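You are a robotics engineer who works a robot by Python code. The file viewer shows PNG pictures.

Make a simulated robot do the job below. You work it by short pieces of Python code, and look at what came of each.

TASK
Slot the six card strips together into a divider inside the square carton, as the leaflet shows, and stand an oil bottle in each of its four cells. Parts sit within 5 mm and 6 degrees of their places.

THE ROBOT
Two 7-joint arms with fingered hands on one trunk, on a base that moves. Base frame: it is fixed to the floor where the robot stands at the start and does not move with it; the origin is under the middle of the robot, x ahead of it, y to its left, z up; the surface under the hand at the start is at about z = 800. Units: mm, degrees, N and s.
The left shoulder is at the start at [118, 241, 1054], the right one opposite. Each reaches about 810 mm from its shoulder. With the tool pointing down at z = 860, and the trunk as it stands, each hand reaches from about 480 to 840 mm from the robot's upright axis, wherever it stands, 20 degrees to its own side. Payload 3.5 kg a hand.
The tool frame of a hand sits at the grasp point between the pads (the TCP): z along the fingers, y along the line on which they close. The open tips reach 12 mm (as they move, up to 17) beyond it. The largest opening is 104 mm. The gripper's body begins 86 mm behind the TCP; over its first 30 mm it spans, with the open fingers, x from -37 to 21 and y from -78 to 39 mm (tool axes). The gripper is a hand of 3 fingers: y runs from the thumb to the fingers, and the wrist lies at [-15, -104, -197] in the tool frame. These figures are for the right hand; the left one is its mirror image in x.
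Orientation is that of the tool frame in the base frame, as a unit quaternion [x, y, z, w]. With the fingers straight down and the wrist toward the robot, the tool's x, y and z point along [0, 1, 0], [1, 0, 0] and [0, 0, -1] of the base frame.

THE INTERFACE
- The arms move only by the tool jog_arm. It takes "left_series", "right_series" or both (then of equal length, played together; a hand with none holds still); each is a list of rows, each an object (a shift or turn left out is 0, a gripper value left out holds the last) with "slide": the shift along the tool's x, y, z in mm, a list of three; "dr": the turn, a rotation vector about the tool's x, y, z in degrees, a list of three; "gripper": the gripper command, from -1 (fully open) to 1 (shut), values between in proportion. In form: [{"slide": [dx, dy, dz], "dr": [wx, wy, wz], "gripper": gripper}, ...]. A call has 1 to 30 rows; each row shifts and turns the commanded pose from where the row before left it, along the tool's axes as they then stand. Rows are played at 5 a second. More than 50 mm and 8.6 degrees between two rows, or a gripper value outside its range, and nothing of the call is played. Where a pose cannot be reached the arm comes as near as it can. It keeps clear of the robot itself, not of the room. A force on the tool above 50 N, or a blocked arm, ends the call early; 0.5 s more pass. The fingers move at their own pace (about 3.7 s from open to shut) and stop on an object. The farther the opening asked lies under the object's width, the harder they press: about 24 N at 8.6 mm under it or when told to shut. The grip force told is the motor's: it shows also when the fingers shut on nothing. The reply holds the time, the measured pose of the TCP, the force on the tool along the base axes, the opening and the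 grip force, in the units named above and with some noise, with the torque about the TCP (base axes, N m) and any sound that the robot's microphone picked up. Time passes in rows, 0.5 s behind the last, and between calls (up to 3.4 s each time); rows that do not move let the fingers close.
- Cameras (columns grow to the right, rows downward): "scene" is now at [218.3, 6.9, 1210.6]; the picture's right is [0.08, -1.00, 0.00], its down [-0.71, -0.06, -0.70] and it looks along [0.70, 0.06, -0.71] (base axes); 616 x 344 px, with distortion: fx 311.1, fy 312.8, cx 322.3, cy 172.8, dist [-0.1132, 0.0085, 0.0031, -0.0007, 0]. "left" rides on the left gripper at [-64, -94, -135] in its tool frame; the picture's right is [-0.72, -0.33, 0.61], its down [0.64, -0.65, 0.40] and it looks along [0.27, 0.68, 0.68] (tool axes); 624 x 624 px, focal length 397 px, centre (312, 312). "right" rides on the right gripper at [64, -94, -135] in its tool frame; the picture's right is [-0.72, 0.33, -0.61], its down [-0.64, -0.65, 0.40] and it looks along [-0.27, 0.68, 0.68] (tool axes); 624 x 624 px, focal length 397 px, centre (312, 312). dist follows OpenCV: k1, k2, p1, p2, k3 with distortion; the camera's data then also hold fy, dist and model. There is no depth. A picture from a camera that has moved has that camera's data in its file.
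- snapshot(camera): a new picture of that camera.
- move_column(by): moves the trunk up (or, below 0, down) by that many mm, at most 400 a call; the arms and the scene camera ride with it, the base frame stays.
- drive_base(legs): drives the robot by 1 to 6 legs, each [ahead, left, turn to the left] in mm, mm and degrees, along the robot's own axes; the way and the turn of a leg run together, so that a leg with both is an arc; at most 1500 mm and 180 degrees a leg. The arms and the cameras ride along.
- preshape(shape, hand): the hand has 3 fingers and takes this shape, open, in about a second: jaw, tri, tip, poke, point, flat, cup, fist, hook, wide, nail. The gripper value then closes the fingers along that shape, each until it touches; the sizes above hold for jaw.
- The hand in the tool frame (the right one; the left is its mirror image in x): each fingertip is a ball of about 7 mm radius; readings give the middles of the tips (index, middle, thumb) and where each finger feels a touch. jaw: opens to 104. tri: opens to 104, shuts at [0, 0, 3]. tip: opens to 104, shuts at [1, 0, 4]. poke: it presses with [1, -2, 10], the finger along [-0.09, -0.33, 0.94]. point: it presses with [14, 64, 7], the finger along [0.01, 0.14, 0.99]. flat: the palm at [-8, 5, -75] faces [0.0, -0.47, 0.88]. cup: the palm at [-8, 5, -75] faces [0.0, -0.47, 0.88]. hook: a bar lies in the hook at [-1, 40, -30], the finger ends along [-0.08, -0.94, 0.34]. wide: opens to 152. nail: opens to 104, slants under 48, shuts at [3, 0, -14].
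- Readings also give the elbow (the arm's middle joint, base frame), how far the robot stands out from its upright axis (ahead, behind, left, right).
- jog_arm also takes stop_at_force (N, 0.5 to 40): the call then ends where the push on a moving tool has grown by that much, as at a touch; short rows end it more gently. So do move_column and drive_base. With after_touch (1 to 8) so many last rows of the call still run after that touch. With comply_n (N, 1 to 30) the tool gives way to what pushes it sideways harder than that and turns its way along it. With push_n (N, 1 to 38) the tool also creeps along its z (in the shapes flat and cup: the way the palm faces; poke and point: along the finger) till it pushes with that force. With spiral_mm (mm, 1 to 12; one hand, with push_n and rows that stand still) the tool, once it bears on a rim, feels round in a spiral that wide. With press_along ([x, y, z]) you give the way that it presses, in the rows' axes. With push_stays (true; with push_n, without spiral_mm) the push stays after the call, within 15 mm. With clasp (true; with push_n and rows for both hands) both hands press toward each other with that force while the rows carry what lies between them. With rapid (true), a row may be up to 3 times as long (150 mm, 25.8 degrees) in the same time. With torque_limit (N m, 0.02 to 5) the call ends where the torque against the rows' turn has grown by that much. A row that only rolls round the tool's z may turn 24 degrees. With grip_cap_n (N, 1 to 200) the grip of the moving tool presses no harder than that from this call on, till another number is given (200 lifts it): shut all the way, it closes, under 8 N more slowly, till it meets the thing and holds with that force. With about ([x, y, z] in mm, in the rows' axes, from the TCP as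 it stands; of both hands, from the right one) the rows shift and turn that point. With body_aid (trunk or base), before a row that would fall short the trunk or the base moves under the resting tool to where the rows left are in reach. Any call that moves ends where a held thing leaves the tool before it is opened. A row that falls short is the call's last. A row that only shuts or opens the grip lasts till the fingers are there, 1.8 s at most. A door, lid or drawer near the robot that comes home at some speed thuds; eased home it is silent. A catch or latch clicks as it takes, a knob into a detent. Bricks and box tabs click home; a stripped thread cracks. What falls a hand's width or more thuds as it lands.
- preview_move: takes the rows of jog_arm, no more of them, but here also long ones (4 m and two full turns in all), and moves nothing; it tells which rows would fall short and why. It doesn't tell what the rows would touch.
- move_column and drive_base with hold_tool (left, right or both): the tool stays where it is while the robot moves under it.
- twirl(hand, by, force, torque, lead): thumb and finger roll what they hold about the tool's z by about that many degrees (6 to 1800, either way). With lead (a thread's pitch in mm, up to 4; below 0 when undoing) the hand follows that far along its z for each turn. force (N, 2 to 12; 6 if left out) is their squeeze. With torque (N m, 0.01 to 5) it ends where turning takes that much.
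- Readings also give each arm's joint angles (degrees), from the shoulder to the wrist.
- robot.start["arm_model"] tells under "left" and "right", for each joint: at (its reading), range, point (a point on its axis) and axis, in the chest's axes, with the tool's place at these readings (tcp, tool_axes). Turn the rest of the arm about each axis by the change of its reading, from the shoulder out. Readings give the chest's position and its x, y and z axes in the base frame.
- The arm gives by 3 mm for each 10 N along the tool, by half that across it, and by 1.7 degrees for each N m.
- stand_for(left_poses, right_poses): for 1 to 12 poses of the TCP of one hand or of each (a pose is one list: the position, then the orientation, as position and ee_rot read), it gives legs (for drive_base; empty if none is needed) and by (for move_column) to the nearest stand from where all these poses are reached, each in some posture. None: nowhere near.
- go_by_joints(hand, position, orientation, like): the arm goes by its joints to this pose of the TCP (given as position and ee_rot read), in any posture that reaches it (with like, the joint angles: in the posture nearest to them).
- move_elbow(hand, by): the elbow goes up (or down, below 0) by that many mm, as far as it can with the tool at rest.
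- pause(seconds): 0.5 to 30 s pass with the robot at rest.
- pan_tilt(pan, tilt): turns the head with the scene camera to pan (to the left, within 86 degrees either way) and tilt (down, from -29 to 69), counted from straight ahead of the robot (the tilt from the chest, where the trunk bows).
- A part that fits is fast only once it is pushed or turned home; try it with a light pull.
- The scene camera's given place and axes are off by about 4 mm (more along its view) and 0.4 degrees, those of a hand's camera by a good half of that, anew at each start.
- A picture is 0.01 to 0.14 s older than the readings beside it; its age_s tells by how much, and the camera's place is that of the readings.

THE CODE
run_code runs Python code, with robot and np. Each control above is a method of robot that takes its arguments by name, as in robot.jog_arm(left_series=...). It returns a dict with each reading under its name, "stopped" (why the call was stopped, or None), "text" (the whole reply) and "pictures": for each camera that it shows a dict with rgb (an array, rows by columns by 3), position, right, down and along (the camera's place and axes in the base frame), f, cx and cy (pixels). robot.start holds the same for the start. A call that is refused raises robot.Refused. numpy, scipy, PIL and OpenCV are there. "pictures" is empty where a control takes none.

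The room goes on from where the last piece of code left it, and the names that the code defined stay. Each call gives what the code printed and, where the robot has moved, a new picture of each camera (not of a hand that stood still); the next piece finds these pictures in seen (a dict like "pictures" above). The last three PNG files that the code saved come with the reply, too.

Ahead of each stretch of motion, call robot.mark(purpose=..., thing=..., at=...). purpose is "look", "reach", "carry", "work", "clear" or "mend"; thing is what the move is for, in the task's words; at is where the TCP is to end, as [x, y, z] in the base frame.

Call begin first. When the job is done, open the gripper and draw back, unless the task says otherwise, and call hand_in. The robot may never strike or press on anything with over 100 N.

Request:
begin()

```text
The code runs in /workdir/runs/start0.
t: 0.0
left_position: [441.2, 293.4, 1166.7]
left_ee_rot: [0.707, 0.707, 0.0, 0.0]
left_contact_force: [-1.0, -0.6, 0.0]
left_ft_torque: [-0.01, 0.01, 0.01]
left_grip_width: 103.7
left_grasp_force: 0.2
left_shape: jaw
left_fingertips: [[-5.7, 57.6, 3.3], [11.0, 58.9, 4.6], [0.4, -58.7, 1.6]]
left_joint angles: [136.4, 58.3, -59.0, 108.7, 95.2, -115.2, 50.6]
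left_elbow: [262.8, 485.5, 1161.2]
right_position: [533.3, -194.1, 1074.6]
right_ee_rot: [0.708, 0.707, 0.001, 0.0]
right_contact_force: [-0.8, 0.7, 0.2]
right_ft_torque: [-0.02, -0.01, -0.01]
right_grip_width: 103.5
right_grasp_force: 0.0
right_shape: jaw
right_fingertips: [[5.7, 57.3, 3.0], [-10.7, 58.9, 4.4], [0.3, -58.4, 2.4]]
right_joint angles: [109.4, 38.4, -48.5, 109.7, 70.2, -115.2, 57.4]
right_elbow: [366.2, -411.1, 1092.4]
trunk travel left (down, up): [-154.0, 600.0]
robot x, y, heading: [1.5, 0.4, -0.1]
stands out: [609.0, 240.0, 558.0, 486.0]
chest position: [98.4, -0.7, 1059.4]
chest axes: [[0.9619, 0.0, -0.2734], [0.0, 1.0, 0.0], [0.2734, 0.0, 0.9619]]
head pan, tilt: [4.9, 45.5]
at 0 s; pictures: scene, right, left
```

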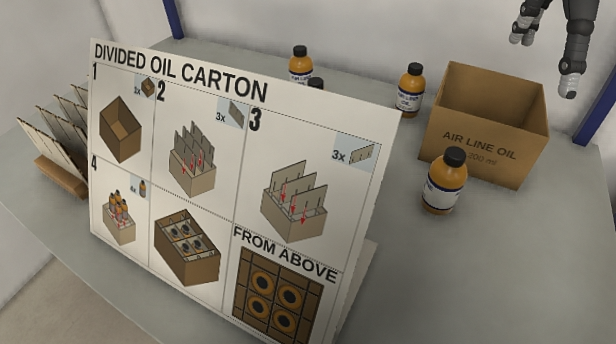

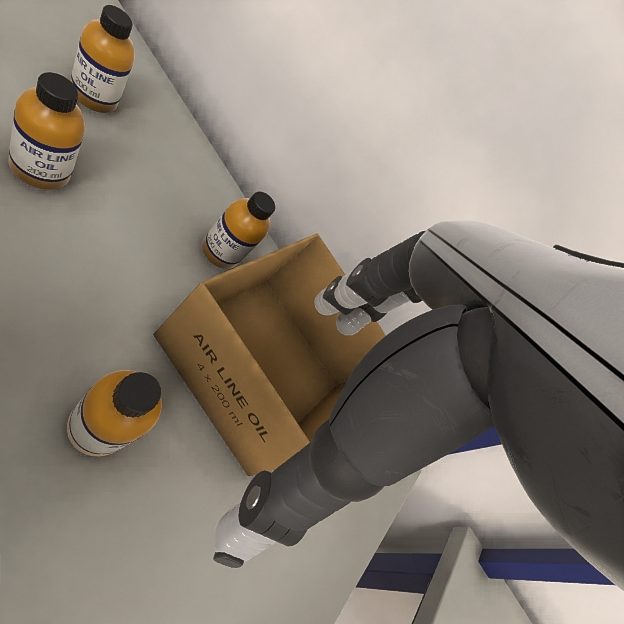

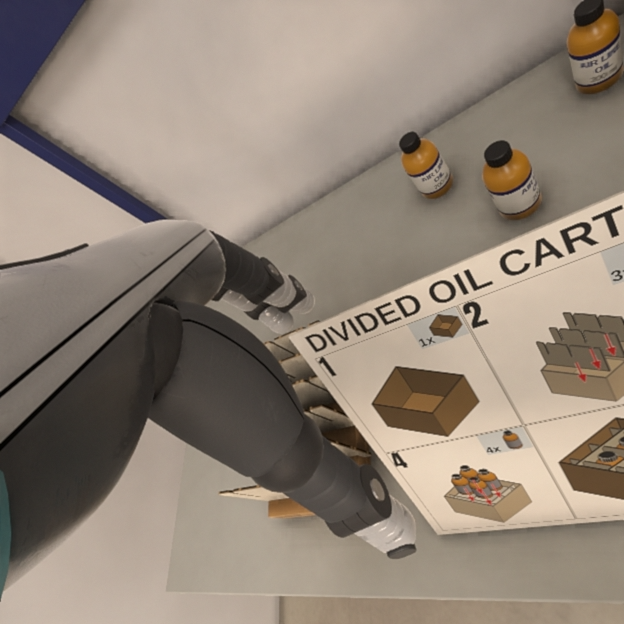

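```python
import numpy as np, cv2, os, pprint
from PIL import Image
st=robot.start
print(st.keys())
for k,v in st.items():
    if k not in('pictures','text'): print(k, v)
for c,p in st['pictures'].items():
    print(c,{k:(v if k!='rgb' else v.shape) for k,v in p.items()})
def save(img,name,scale=1,box=None):
    a=np.asarray(img)
    if box is not None:
        x0,y0,x1,y1=box; a=a[y0:y1,x0:x1]
    a=cv2.resize(a,None,fx=scale,fy=scale,interpolation=cv2.INTER_CUBIC)
    Image.fromarray(a).save(name)
save(st['pictures']['scene']['rgb'],'s0.png',3)
save(st['pictures']['scene']['rgb'],'s1.png',5,(80,30,400,344))
print(os.getcwd())
```

```text
dict_keys(['stopped', 'text', 't', 'left_position', 'left_ee_rot', 'left_contact_force', 'left_ft_torque', 'left_grip_width', 'left_grasp_force', 'left_shape', 'left_fingertips', 'left_joint angles', 'left_elbow', 'right_position', 'right_ee_rot', 'right_contact_force', 'right_ft_torque', 'right_grip_width', 'right_grasp_force', 'right_shape', 'right_fingertips', 'right_joint angles', 'right_elbow', 'trunk travel left (down, up)', 'robot x, y, heading', 'stands out', 'chest position', 'chest axes', 'head pan, tilt', 'pictures', 'arm_model'])
stopped None
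t 0.0
left_position [441.2, 293.4, 1166.7]
left_ee_rot [0.707, 0.707, 0.0, 0.0]
left_contact_force [-1.0, -0.6, 0.0]
left_ft_torque [-0.01, 0.01, 0.01]
left_grip_width 103.7
left_grasp_force 0.2
left_shape jaw
left_fingertips [[-5.7, 57.6, 3.3], [11.0, 58.9, 4.6], [0.4, -58.7, 1.6]]
left_joint angles [136.4, 58.3, -59.0, 108.7, 95.2, -115.2, 50.6]
left_elbow [262.8, 485.5, 1161.2]
right_position [533.3, -194.1, 1074.6]
right_ee_rot [0.708, 0.707, 0.001, 0.0]
right_contact_force [-0.8, 0.7, 0.2]
right_ft_torque [-0.02, -0.01, -0.01]
right_grip_width 103.5
right_grasp_force 0.0
right_shape jaw
right_fingertips [[5.7, 57.3, 3.0], [-10.7, 58.9, 4.4], [0.3, -58.4, 2.4]]
right_joint angles [109.4, 38.4, -48.5, 109.7, 70.2, -115.2, 57.4]
right_elbow [366.2, -411.1, 1092.4]
trunk travel left (down, up) [-154.0, 600.0]
robot x, y, heading [1.5, 0.4, -0.1]
stands out [609.0, 240.0, 558.0, 486.0]
chest position [98.4, -0.7, 1059.4]
chest axes [[0.9619, 0.0, -0.2734], [0.0, 1.0, 0.0], [0.2734, 0.0, 0.9619]]
head pan, tilt [4.9, 45.5]
arm_model {'left': {'at': [136.38, 58.31, -59.03, 108.72, 95.17, -115.17, 50.64], 'range': [[-66.0, 170.0], [-23.0, 147.0], [-147.0, 147.0], [2.0, 144.0], [-164.0, 164.0], [-115.0, 115.0], [-172.0, 172.0]], 'point': [[20.0, 173.5, 0.0], [20.0, 240.5, 0.0], [52.8, 317.5, 34.4], [133.1, 484.2, 140.1], [144.8, 440.9, 222.2], [146.2, 308.4, 357.5], [190.1, 308.4, 324.2]], 'axis': [[0.0, -1.0, 0.0], [-0.7239, 0.0, 0.6899], [-0.3624, -0.8509, -0.3803], [0.9228, -0.2703, -0.2746], [-0.0075, 0.6998, -0.7143], [-0.4668, -0.6342, -0.6163], [-0.7972, 0.0, 0.6037]], 'slides': [False, False, False, False, False, False, False], 'tcp': [300.6, 293.3, 196.3], 'tool_axes': [[0.0, 1.0, 0.0], [0.9619, 0.0, 0.2733], [0.2733, 0.0, -0.9619]]}, 'right': {'at': [109.43, 38.36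, -48.55, 109.74, 70.22, -115.17, 57.4], 'range': [[-66.0, 170.0], [-23.0, 147.0], [-147.0, 147.0], [2.0, 144.0], [-164.0, 164.0], [-115.0, 115.0], [-172.0, 172.0]], 'point': [[20.0, -173.5, 0.0], [20.0, -240.5, 0.0], [86.9, -296.7, 23.6], [249.3, -410.8, 101.1], [267.5, -353.9, 173.2], [259.1, -209.5, 295.3], [302.9, -209.5, 262.1]], 'axis': [[0.0, -1.0, 0.0], [0.3327, 0.0, -0.943], [0.7395, -0.6206, 0.2609], [-0.6368, -0.5191, 0.5701], [-0.0443, 0.7628, 0.6451], [0.5088, -0.5385, 0.6716], [0.7969, -0.0003, -0.6041]], 'slides': [False, False, False, False, False, False, False], 'tcp': [413.4, -194.5, 134.0], 'tool_axes': [[0.0001, 1.0, -0.0004], [0.962, 0.0, 0.2729], [0.2729, -0.0004, -0.962]]}}
scene {'position': array([ 218.3,    6.9, 1210.6]), 'right': array([ 0.0848, -0.9964,  0.    ]), 'down': array([-0.7105, -0.0605, -0.7011]), 'along': array([ 0.6986,  0.0595, -0.713 ]), 'f': 311.1, 'cx': 322.3, 'cy': 172.8, 'fy': 312.8, 'dist': array([-0.1132,  0.0085,  0.0031, -0.0007,  0.    ]), 'model': 'radial', 'age_s': 0.021, 'rgb': (344, 616, 3)}
right {'position': array([ 438.3, -130.7, 1211.9]), 'right': array([ 0.3262, -0.7197,  0.6128]), 'down': array([-0.6529, -0.6404, -0.4044]), 'along': array([ 0.6836, -0.2682, -0.6789]), 'f': 397.2, 'cx': 312.0, 'cy': 312.0, 'age_s': 0.045, 'rgb': (624, 624, 3)}
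left {'position': array([ 347.6,  228.4, 1302.5]), 'right': array([-0.3264, -0.7186, -0.6141]), 'down': array([-0.6528,  0.6412, -0.4034]), 'along': array([ 0.6836,  0.2693, -0.6783]), 'f': 397.2, 'cx': 312.0, 'cy': 312.0, 'age_s': 0.028, 'rgb': (624, 624, 3)}
/workdir/runs/start0
at 0 s; pictures: s0.png, s1.png
```

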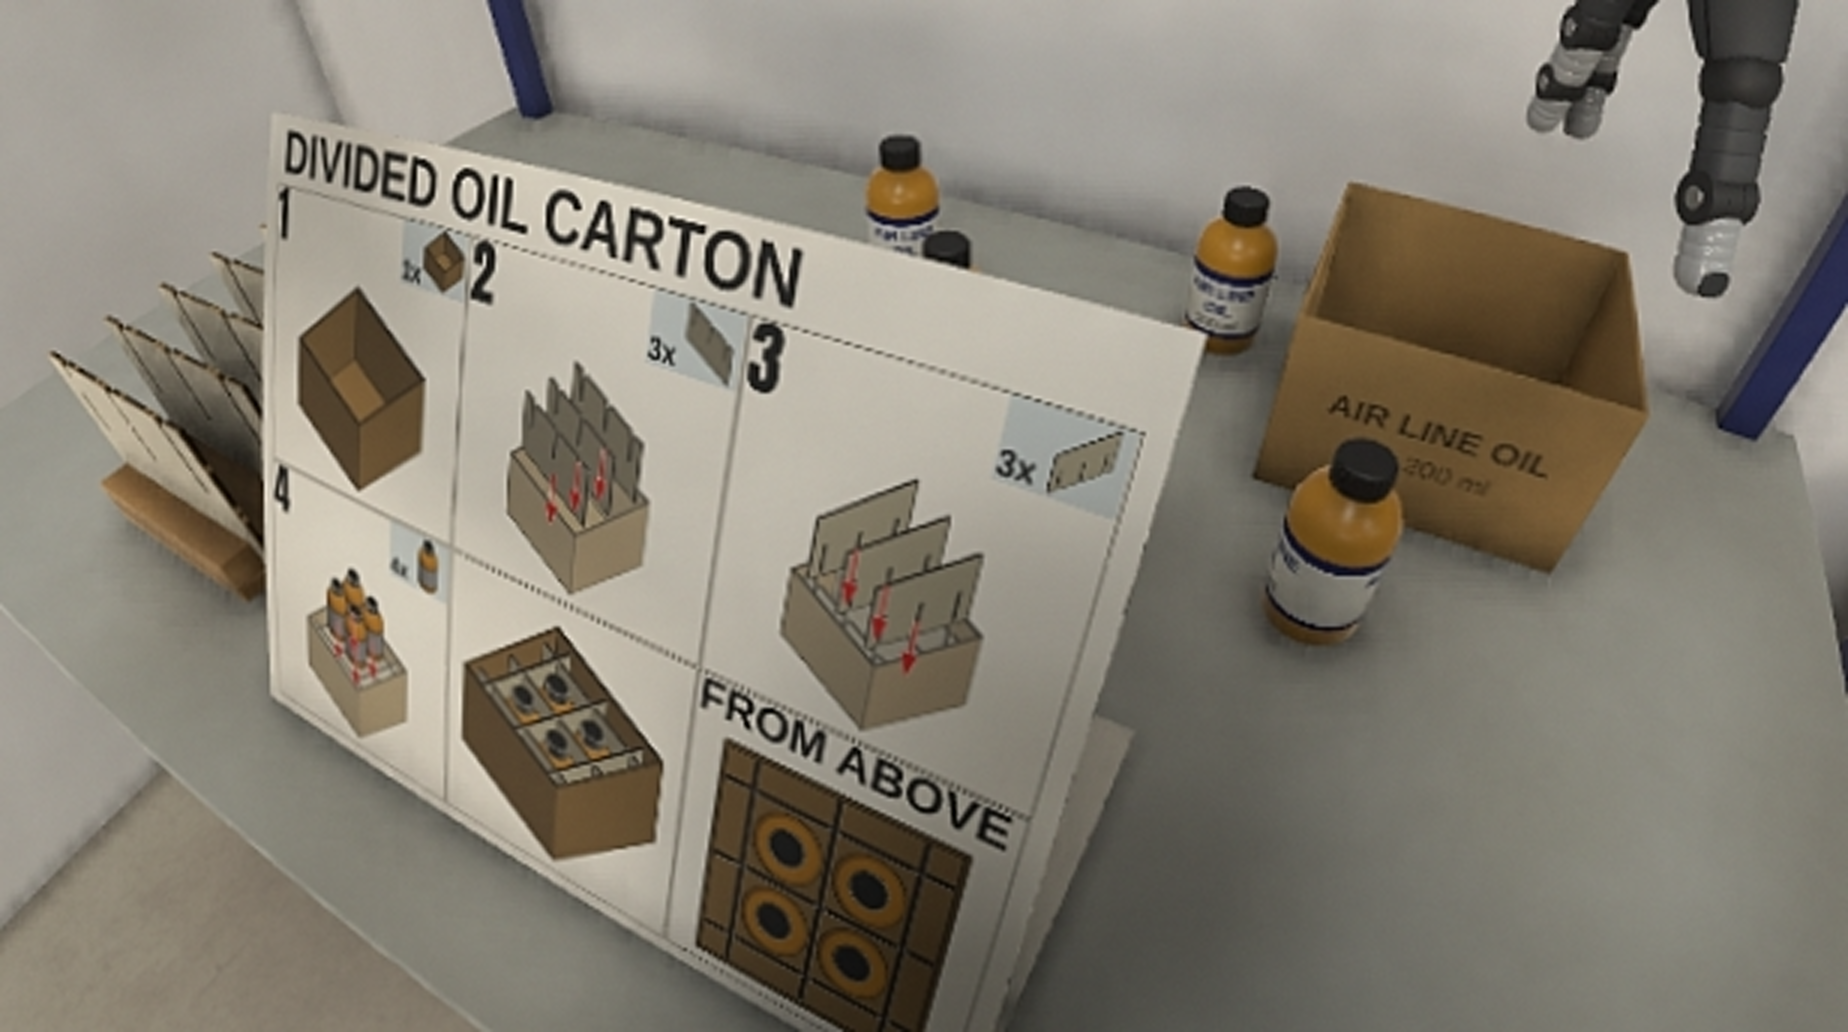

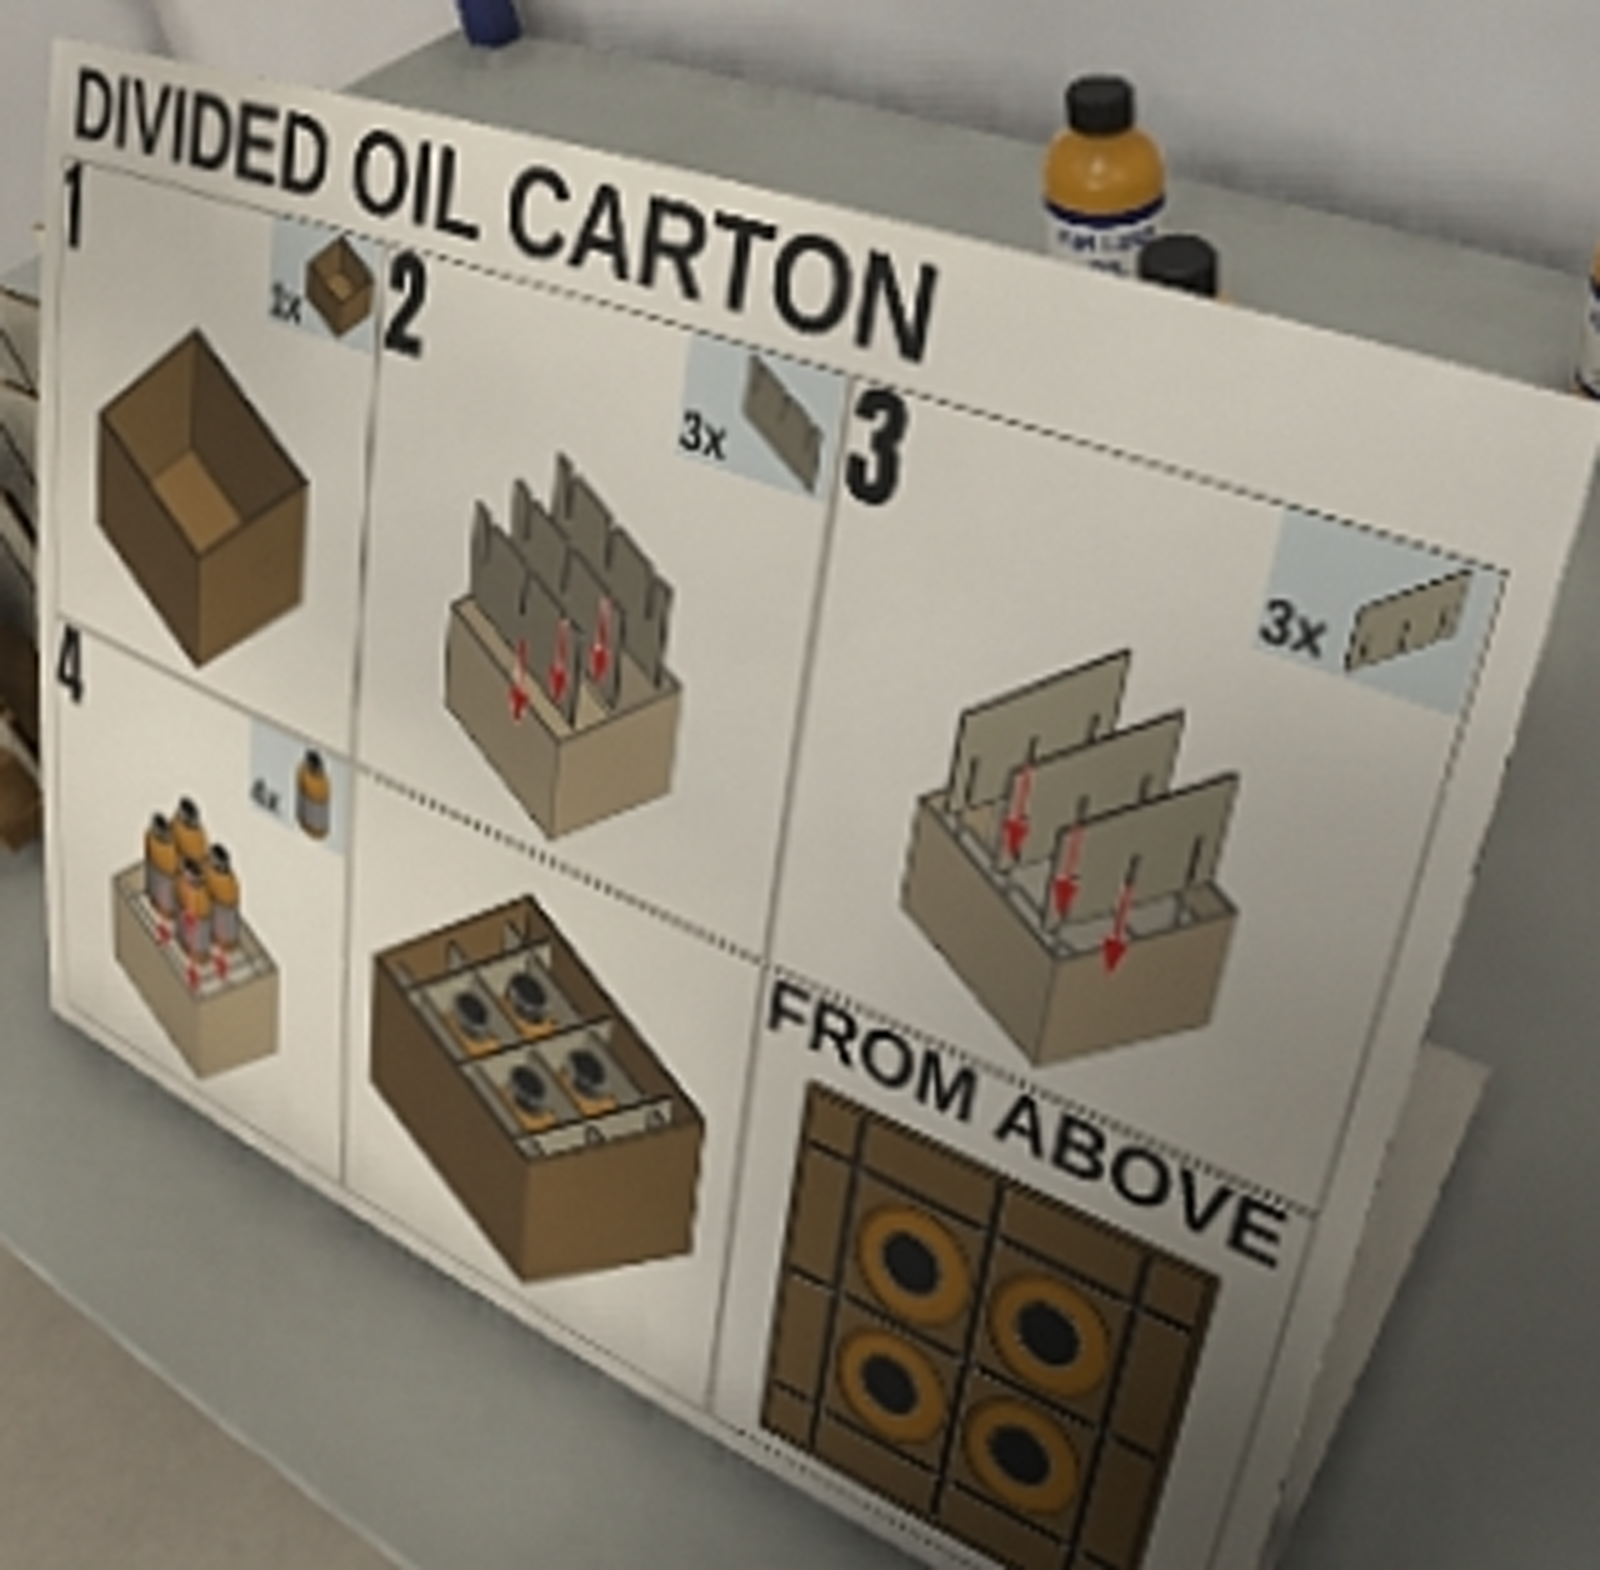

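```python
from scipy.spatial.transform import Rotation as R
from scipy.optimize import least_squares
def ray(p,u,v):
    if 'dist' in p and p['dist'] is not None:
        K=np.array([[p['f'],0,p['cx']],[0,p.get('fy',p['f']),p['cy']],[0,0,1.]])
        xy=cv2.undistortPointsIter(np.array([[[u,v]]],float),K,np.array(p['dist'],float),None,None,(3,100,1e-9))[0,0]
    else:
        xy=np.array([(u-p['cx'])/p['f'],(v-p['cy'])/p['f']])
    d=xy[0]*np.array(p['right'])+xy[1]*np.array(p['down'])+np.array(p['along'])
    return np.array(p['position'],float),d/np.linalg.norm(d)
def onz(p,u,v,z):
    o,d=ray(p,u,v); return o+d*(z-o[2])/d[2]
def proj(p,X):
    X=np.atleast_2d(np.array(X,float))-np.array(p['position'])
    x=X@np.array(p['right']); y=X@np.array(p['down']); z=X@np.array(p['along'])
    x=x/z;y=y/z
    if 'dist' in p and p['dist'] is not None:
        k1,k2,p1,p2,k3=p['dist']; r2=x*x+y*y; rad=1+k1*r2+k2*r2*r2+k3*r2**3
        x,y=x*rad+2*p1*x*y+p2*(r2+2*x*x), y*rad+p1*(r2+2*y*y)+2*p2*x*y
    return np.stack([p['f']*x+p['cx'],p.get('fy',p['f'])*y+p['cy']],1)
def tri(obs):
    A=np.zeros((3,3));b=np.zeros(3);rs=[]
    for p,u,v in obs:
        o,d=ray(p,u,v);M=np.eye(3)-np.outer(d,d);A+=M;b+=M@o;rs.append((o,d))
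    X=np.linalg.solve(A,b)
    return X,[round(float(np.linalg.norm(np.cross(X-o,d))),1) for o,d in rs]
np.set_printoptions(precision=1,suppress=True,linewidth=160)
def grid(img,name,box=None,scale=3,step=20,pts=None,lines=None,gain=1.0):
    a=np.asarray(img)
    if box is None: box=(0,0,a.shape[1],a.shape[0])
    x0,y0,x1,y1=box
    a=cv2.resize(a[y0:y1,x0:x1],None,fx=scale,fy=scale,interpolation=cv2.INTER_CUBIC).copy()
    if gain!=1: a=np.clip(a.astype(float)*gain,0,255).astype(np.uint8)
    f=lambda u,v:(int(round((u-x0+0.5)*scale-0.5)),int(round((v-y0+0.5)*scale-0.5)))
    if step:
      for u in range((x0//step+1)*step,x1,step):
        X=f(u,0)[0]; cv2.line(a,(X,0),(X,8),(255,0,0),1); cv2.putText(a,str(u),(X-12,20),0,0.4,(255,0,0),1)
        for v in range((y0//step+1)*step,y1,step):
            cv2.drawMarker(a,f(u,v),(0,255,255),cv2.MARKER_CROSS,5,1)
      for v in range((y0//step+1)*step,y1,step):
        Y=f(0,v)[1]; cv2.line(a,(0,Y),(8,Y),(255,0,0),1); cv2.putText(a,str(v),(10,Y+4),0,0.4,(255,0,0),1)
    if pts is not None:
        for u,v in pts: cv2.circle(a,f(u,v),3,(255,0,255),1)
    if lines is not None:
        for L in lines:
            for i in range(len(L)-1):
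                if np.all(np.abs(L[i])<3000) and np.all(np.abs(L[i+1])<3000): cv2.line(a,f(*L[i]),f(*L[i+1]),(0,255,0),1,cv2.LINE_AA)
    Image.fromarray(a).save(name)
P0=st['pictures']
grid(P0['right']['rgb'],'a.png',(0,0,440,520),3)
grid(P0['left']['rgb'],'b.png',(160,200,624,624),3)
grid(P0['scene']['rgb'],'c.png',(270,30,616,260),5)
```

```text
at 0 s; pictures: a.png, b.png, c.png
```

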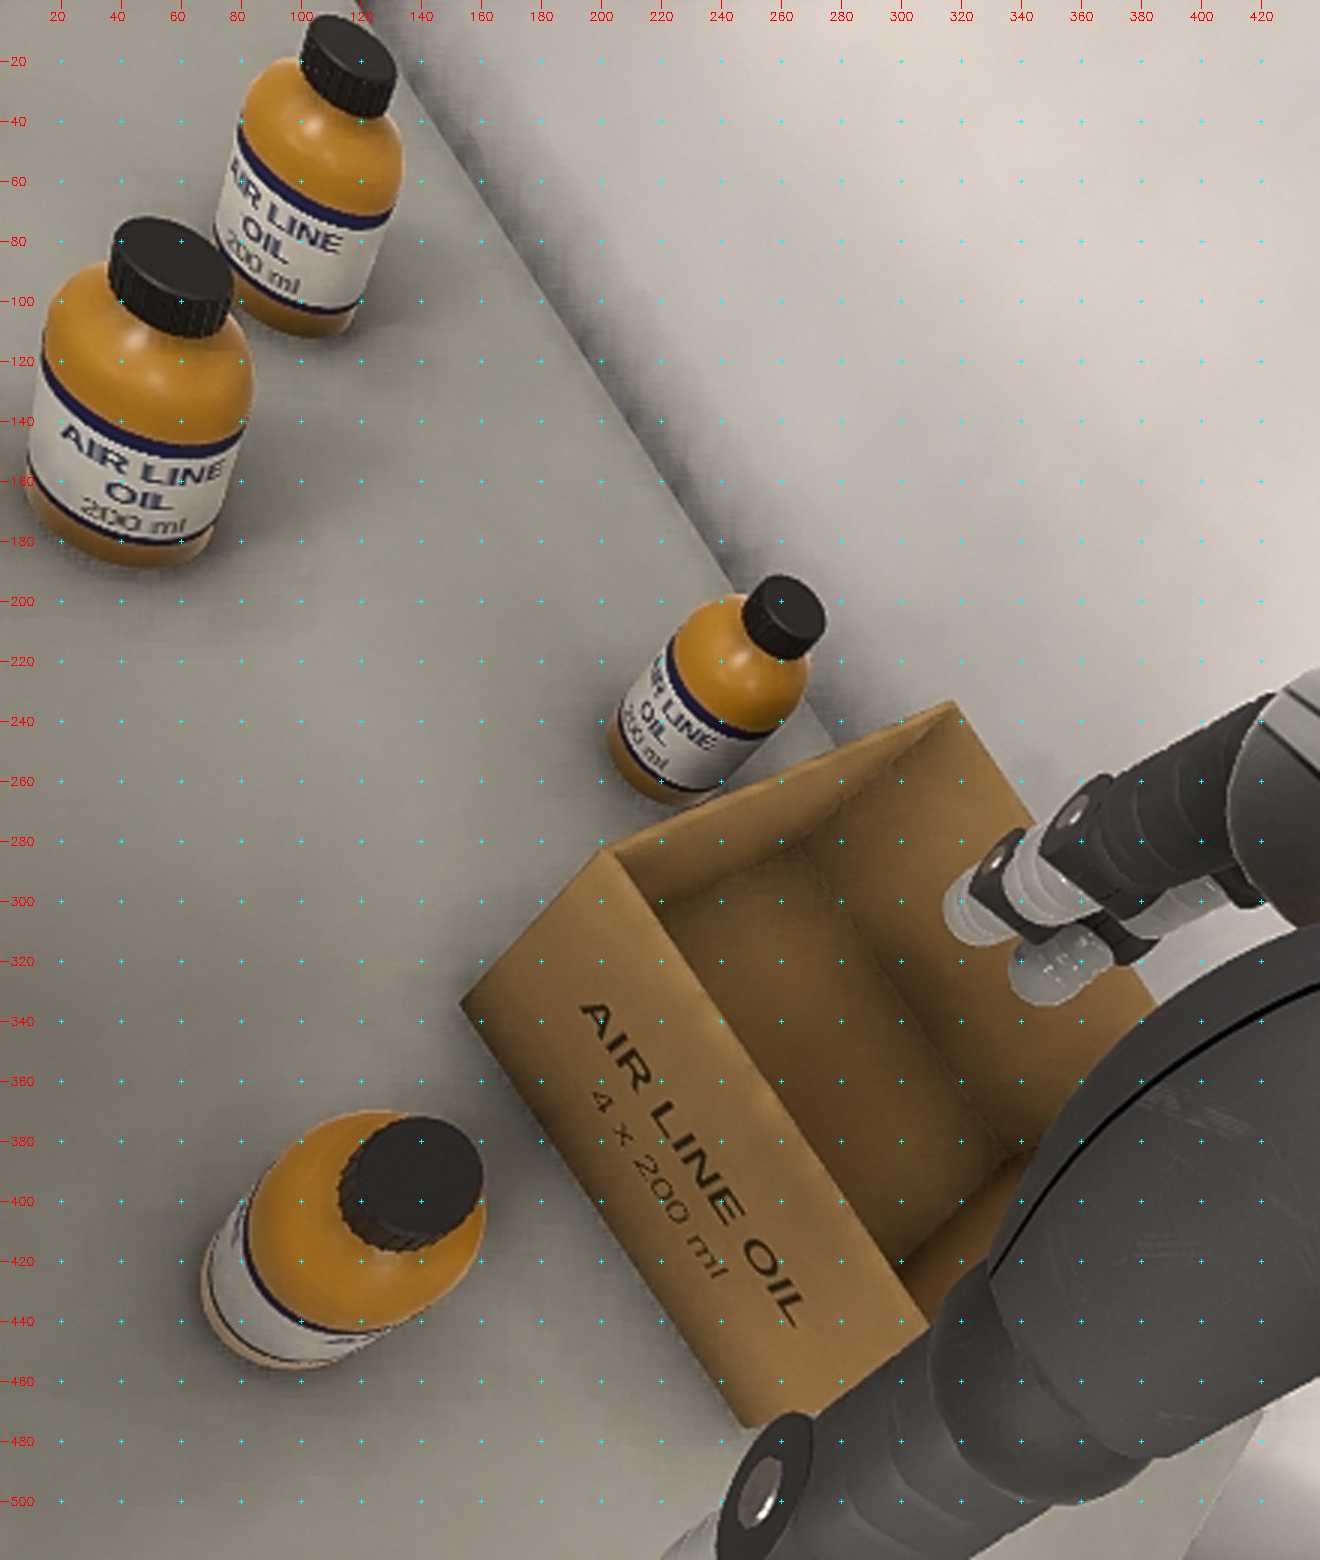

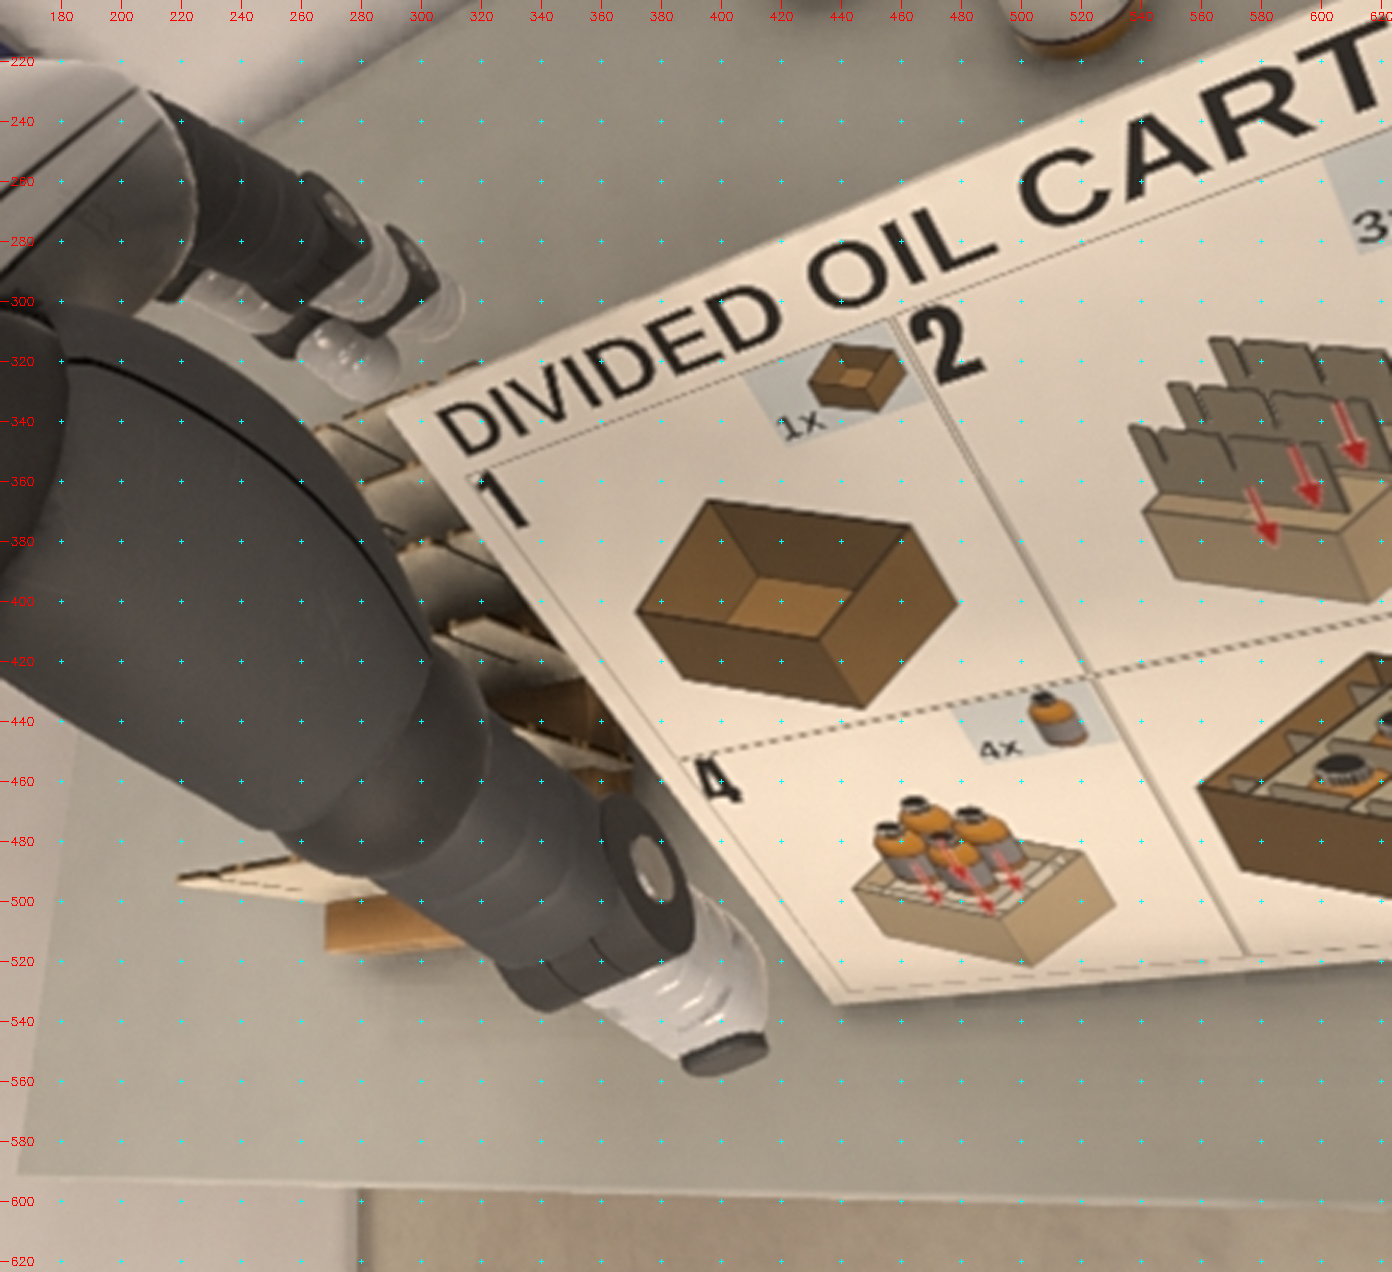

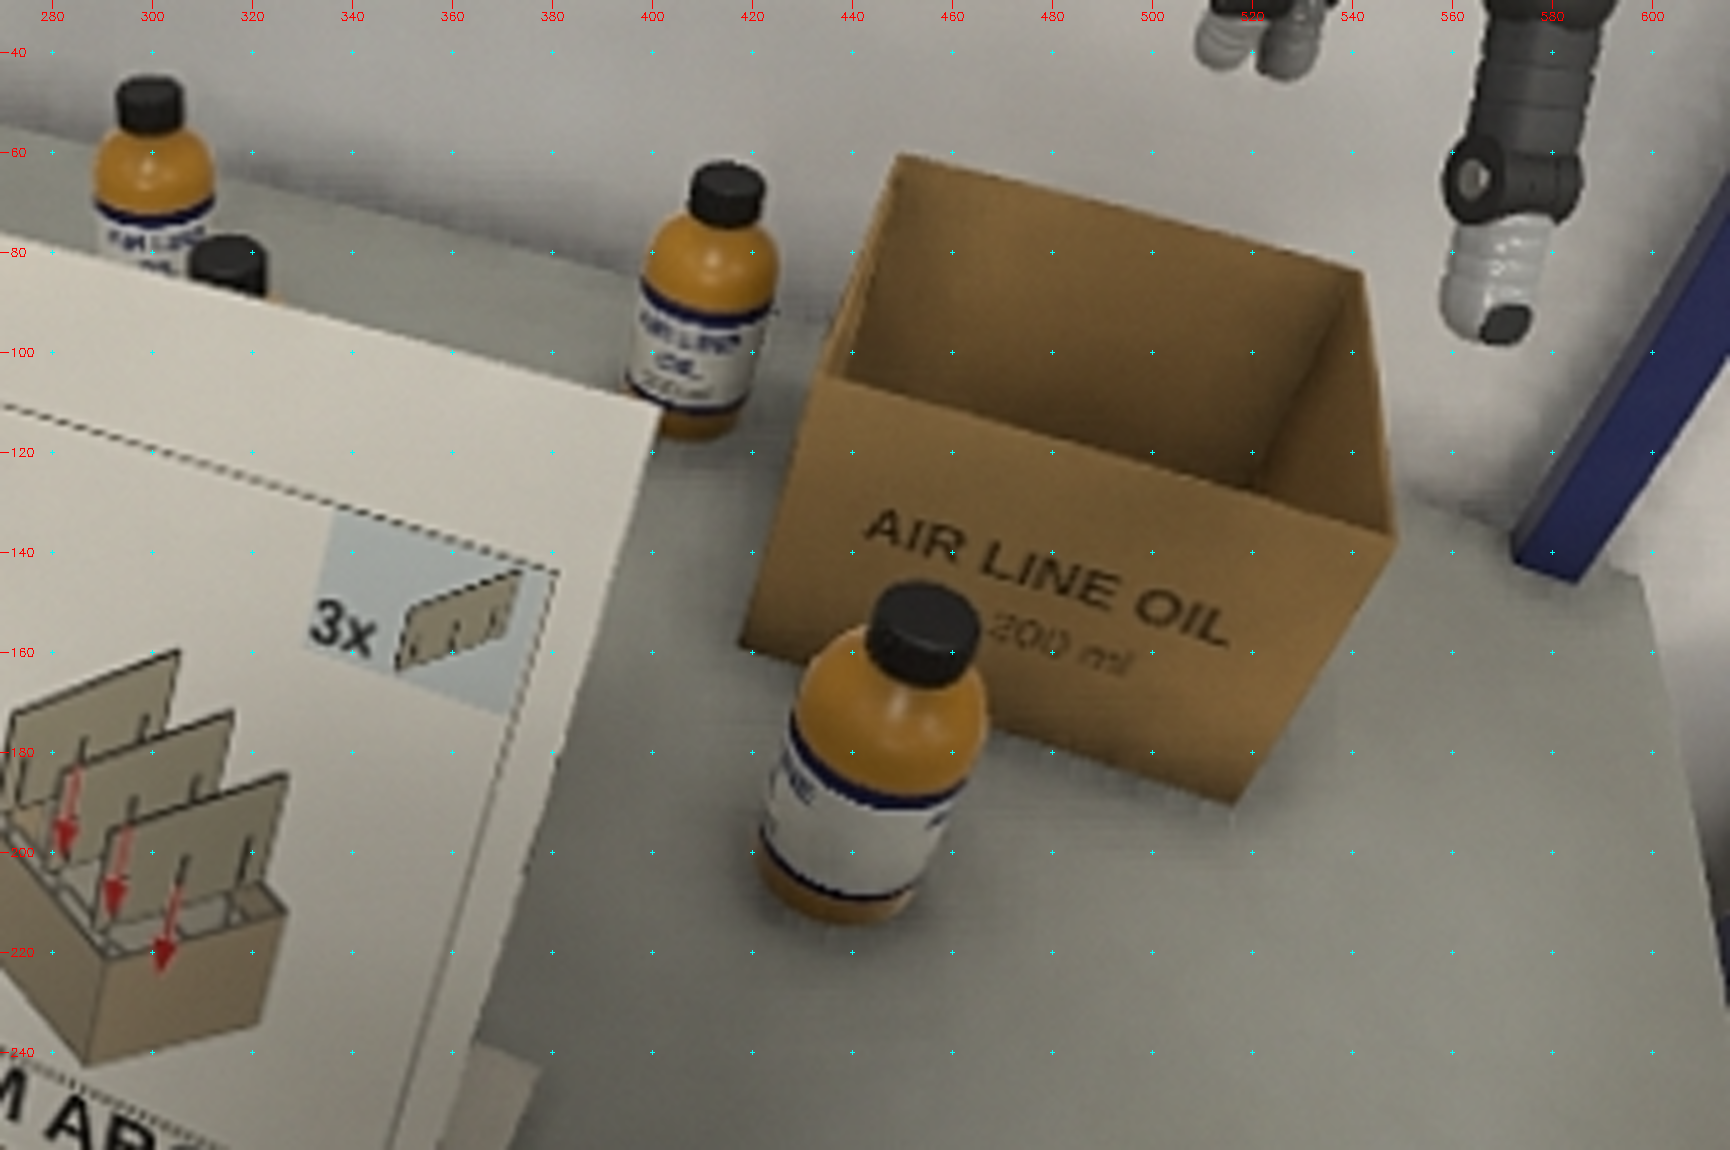

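```python
S,Rr,Lf=P0['scene'],P0['right'],P0['left']
def sc(x,y,x0=270,y0=30,s=5): return (x0+(x+.5)/s-.5,y0+(y+.5)/s-.5)
def rr(x,y): return sc(x,y,0,0,3)
def ll(x,y): return sc(x,y,160,200,3)
for n,o in {
 'carton NL top':[(S,*sc(817,375)),(Rr,*rr(606,849))],
 'carton FL top':[(S,*sc(897,153)),(Rr,*rr(953,700))],
 'carton NR top':[(S,*sc(1396,538)),(Rr,*rr(929,1328))],
 'carton NL bot':[(S,*sc(739,645)),(Rr,*rr(459,1003))],
 'carton NR bot':[(S,*sc(1234,805)),(Rr,*rr(748,1428))],
 'b near cap':[(S,*sc(927,615)),(Rr,*rr(420,1177))],
 'b mid cap':[(S,*sc(730,178)),(Rr,*rr(789,609))],
 'b3 cap':[(S,*sc(228,255)),(Rr,*rr(172,263)),(Lf,498,151)],
 'b4 cap':[(S,*sc(150,88)),(Rr,*rr(352,55)),(Lf,409,140)],
 'leaf TL':[(S,*sc(272,113,0,0,3)),(Lf,*ll(388,410))],
 'leaf BL':[(S,*sc(272,695,0,0,3)),(Lf,*ll(833,1003))],
 'strip1 top L':[(S,*sc(52,353,0,0,3)),(Lf,*ll(178,880))],
 'rack':[(S,*sc(103,482,0,0,3)),(Lf,*ll(326,930))],
 }.items(): print(n,*tri(o))
print('FR top',onz(S,*sc(1364,272),918))
for n,(p,u,v) in {'table NL':(Lf,166,591),'table near':(Lf,624,602),'tablenear2':(S,0,202),'tn3':(S,160,342),'tableFL':(S,170,37),'tableFR':(S,598,145),'tR':(S,615,230),'leaf back':(S,378,244),'leaf bot':(S,225,316),'postL':(S,179,38),'postR':(S,579,144)}.items():
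    print(n,onz(p,u,v,800))
```

```text
carton NL top [ 655.  -136.8  936.3] [1.3, 1.3]
carton FL top [ 817.4 -198.6  940. ] [2.2, 2.2]
carton NR top [ 590.9 -295.2  939.4] [7.2, 7.2]
carton NL bot [ 653.7 -135.8  818.5] [1.4, 1.4]
carton NR bot [ 590.6 -305.6  816.7] [0.4, 0.4]
b near cap [ 554.  -153.6  924.4] [1.1, 1.1]
b mid cap [ 798.4 -129.8  932.6] [2.7, 2.7]
b3 cap [736.1  66.4 916.6] [6.5, 2.3, 5.4]
b4 cap [878.8 115.4 917.2] [7.8, 3.2, 6.1]
leaf TL [ 580.9  349.7 1069.7] [2.1, 2.1]
leaf BL [446.9 407.6 808.5] [2.5, 2.5]
strip1 top L [590.5 606.9 928.7] [2.5, 2.5]
rack [572.6 610.5 838.4] [0.8, 0.8]
FR top [ 798.7 -397.6  918. ]
table NL [583.2 900.2 800. ]
table near [330.5 288.1 800. ]
tablenear2 [490.9 666.1 800. ]
tn3 [307.2 220.1 800. ]
tableFL [1252.3  641.7  800. ]
tableFR [ 766.7 -584.5  800. ]
tR [ 527.3 -483.8  800. ]
leaf back [477.2 -56.2 800. ]
leaf bot [350.3 145.7 800. ]
postL [1241.3  601.4  800. ]
postR [ 763.3 -531.2  800. ]
at 0 s; pictures: none, as the robot has not moved
```

```python
robot.mark(purpose="look",thing="bench and card strips",at=st['right_position'])
r=robot.pan_tilt(pan=0,tilt=5)
print(r['text'])
A1=robot.snapshot(camera='scene')['pictures']['scene']
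r=robot.pan_tilt(pan=50,tilt=25)
A2=robot.snapshot(camera='scene')['pictures']['scene']
print(A1['position'],A1['along'],A2['position'],A2['along'])
save(A1['rgb'],'a.png',2.5); save(A2['rgb'],'b.png',2.5)
```

```text
t: 1.5
left_position: [441.2, 293.4, 1166.7]
left_ee_rot: [0.707, 0.707, 0.0, 0.0]
left_contact_force: [0.7, -0.6, 0.2]
left_ft_torque: [0.01, -0.01, -0.01]
left_grip_width: 103.7
left_grasp_force: 0.0
left_shape: jaw
left_fingertips: [[-5.7, 57.6, 3.3], [11.0, 58.9, 4.6], [0.4, -58.7, 1.6]]
left_joint angles: [136.4, 58.3, -59.0, 108.7, 95.2, -115.2, 50.6]
left_elbow: [262.8, 485.5, 1161.2]
right_position: [533.3, -194.1, 1074.6]
right_ee_rot: [0.708, 0.707, 0.001, 0.0]
right_contact_force: [-1.0, -1.6, 0.4]
right_ft_torque: [-0.01, -0.01, -0.02]
right_grip_width: 103.5
right_grasp_force: 0.0
right_shape: jaw
right_fingertips: [[5.7, 57.3, 3.0], [-10.7, 58.9, 4.4], [0.3, -58.4, 2.4]]
right_joint angles: [109.4, 38.4, -48.5, 109.7, 70.2, -115.2, 57.4]
right_elbow: [366.2, -411.1, 1092.4]
trunk travel left (down, up): [-154.0, 600.0]
robot x, y, heading: [1.5, 0.4, -0.1]
stands out: [609.0, 240.0, 558.0, 486.0]
chest position: [98.4, -0.7, 1059.4]
chest axes: [[0.9619, 0.0, -0.2734], [0.0, 1.0, 0.0], [0.2734, 0.0, 0.9619]]
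head pan, tilt: [0.0, 5.1]
[ 229.9    0.  1274.9] [ 1.   0.  -0.1] [ 196.7   71.4 1242.2] [ 0.6  0.7 -0.4]
at 3 s; pictures: scene, a.png, b.png
```

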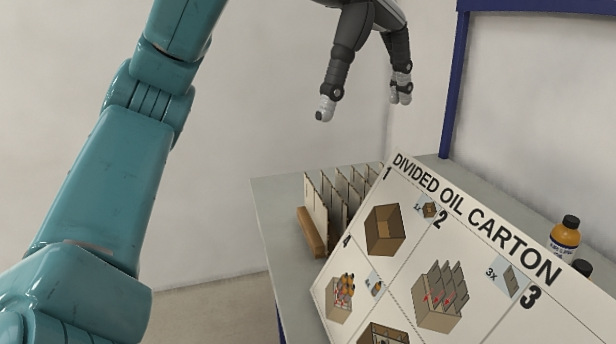

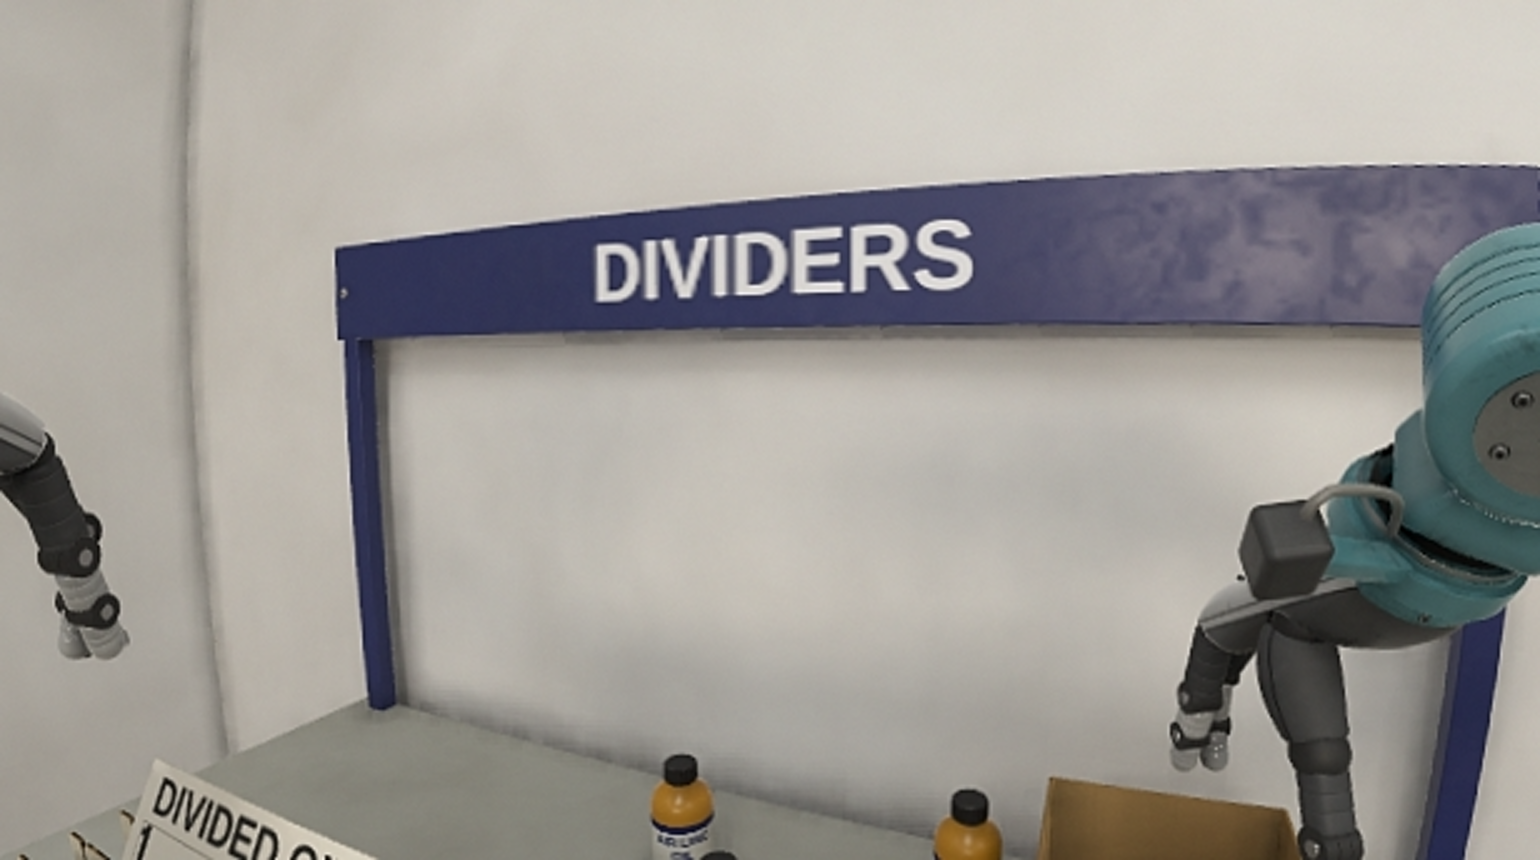

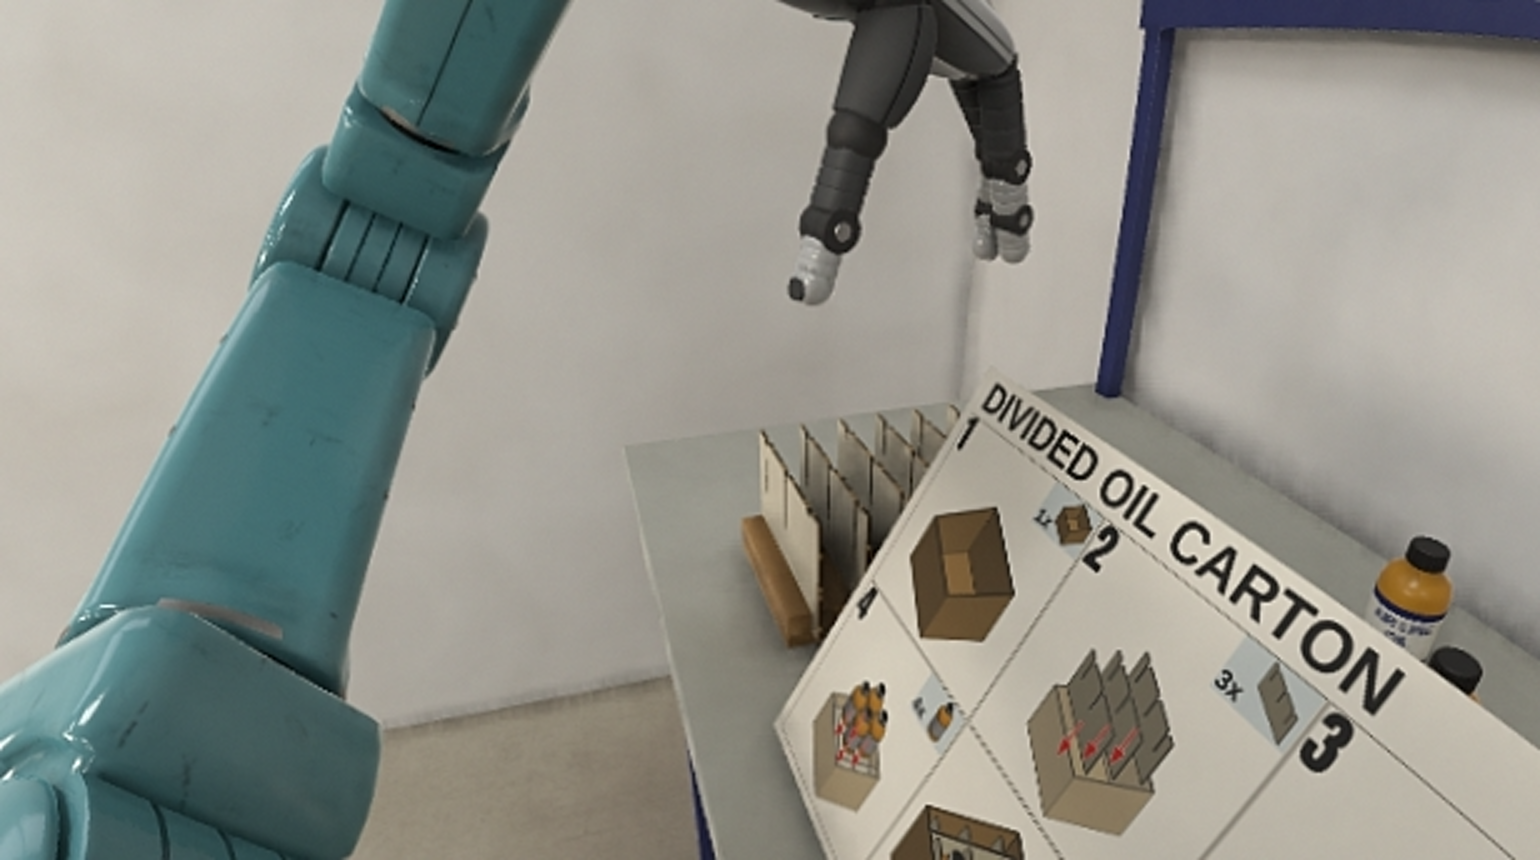

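```python
def snap(c,n=4):
    ps=[robot.snapshot(camera=c)['pictures'][c] for i in range(n)]
    p=dict(ps[-1]); p['rgb']=np.mean([q['rgb'].astype(float) for q in ps],0).round().astype(np.uint8)
    return p
A2=snap('scene',4)
L0=snap('left',4)
grid(A2['rgb'],'a.png',(280,140,410,270),10,10,gain=1.3)
grid(L0['rgb'],'b.png',(205,305,395,525),7,10,gain=1.3)
grid(S['rgb'],'c.png',(0,60,110,210),9,10,gain=1.3)
print(robot.snapshot(camera='scene')['text'][:200])
```

```text
taken
at 3 s; pictures: a.png, b.png, c.png
```

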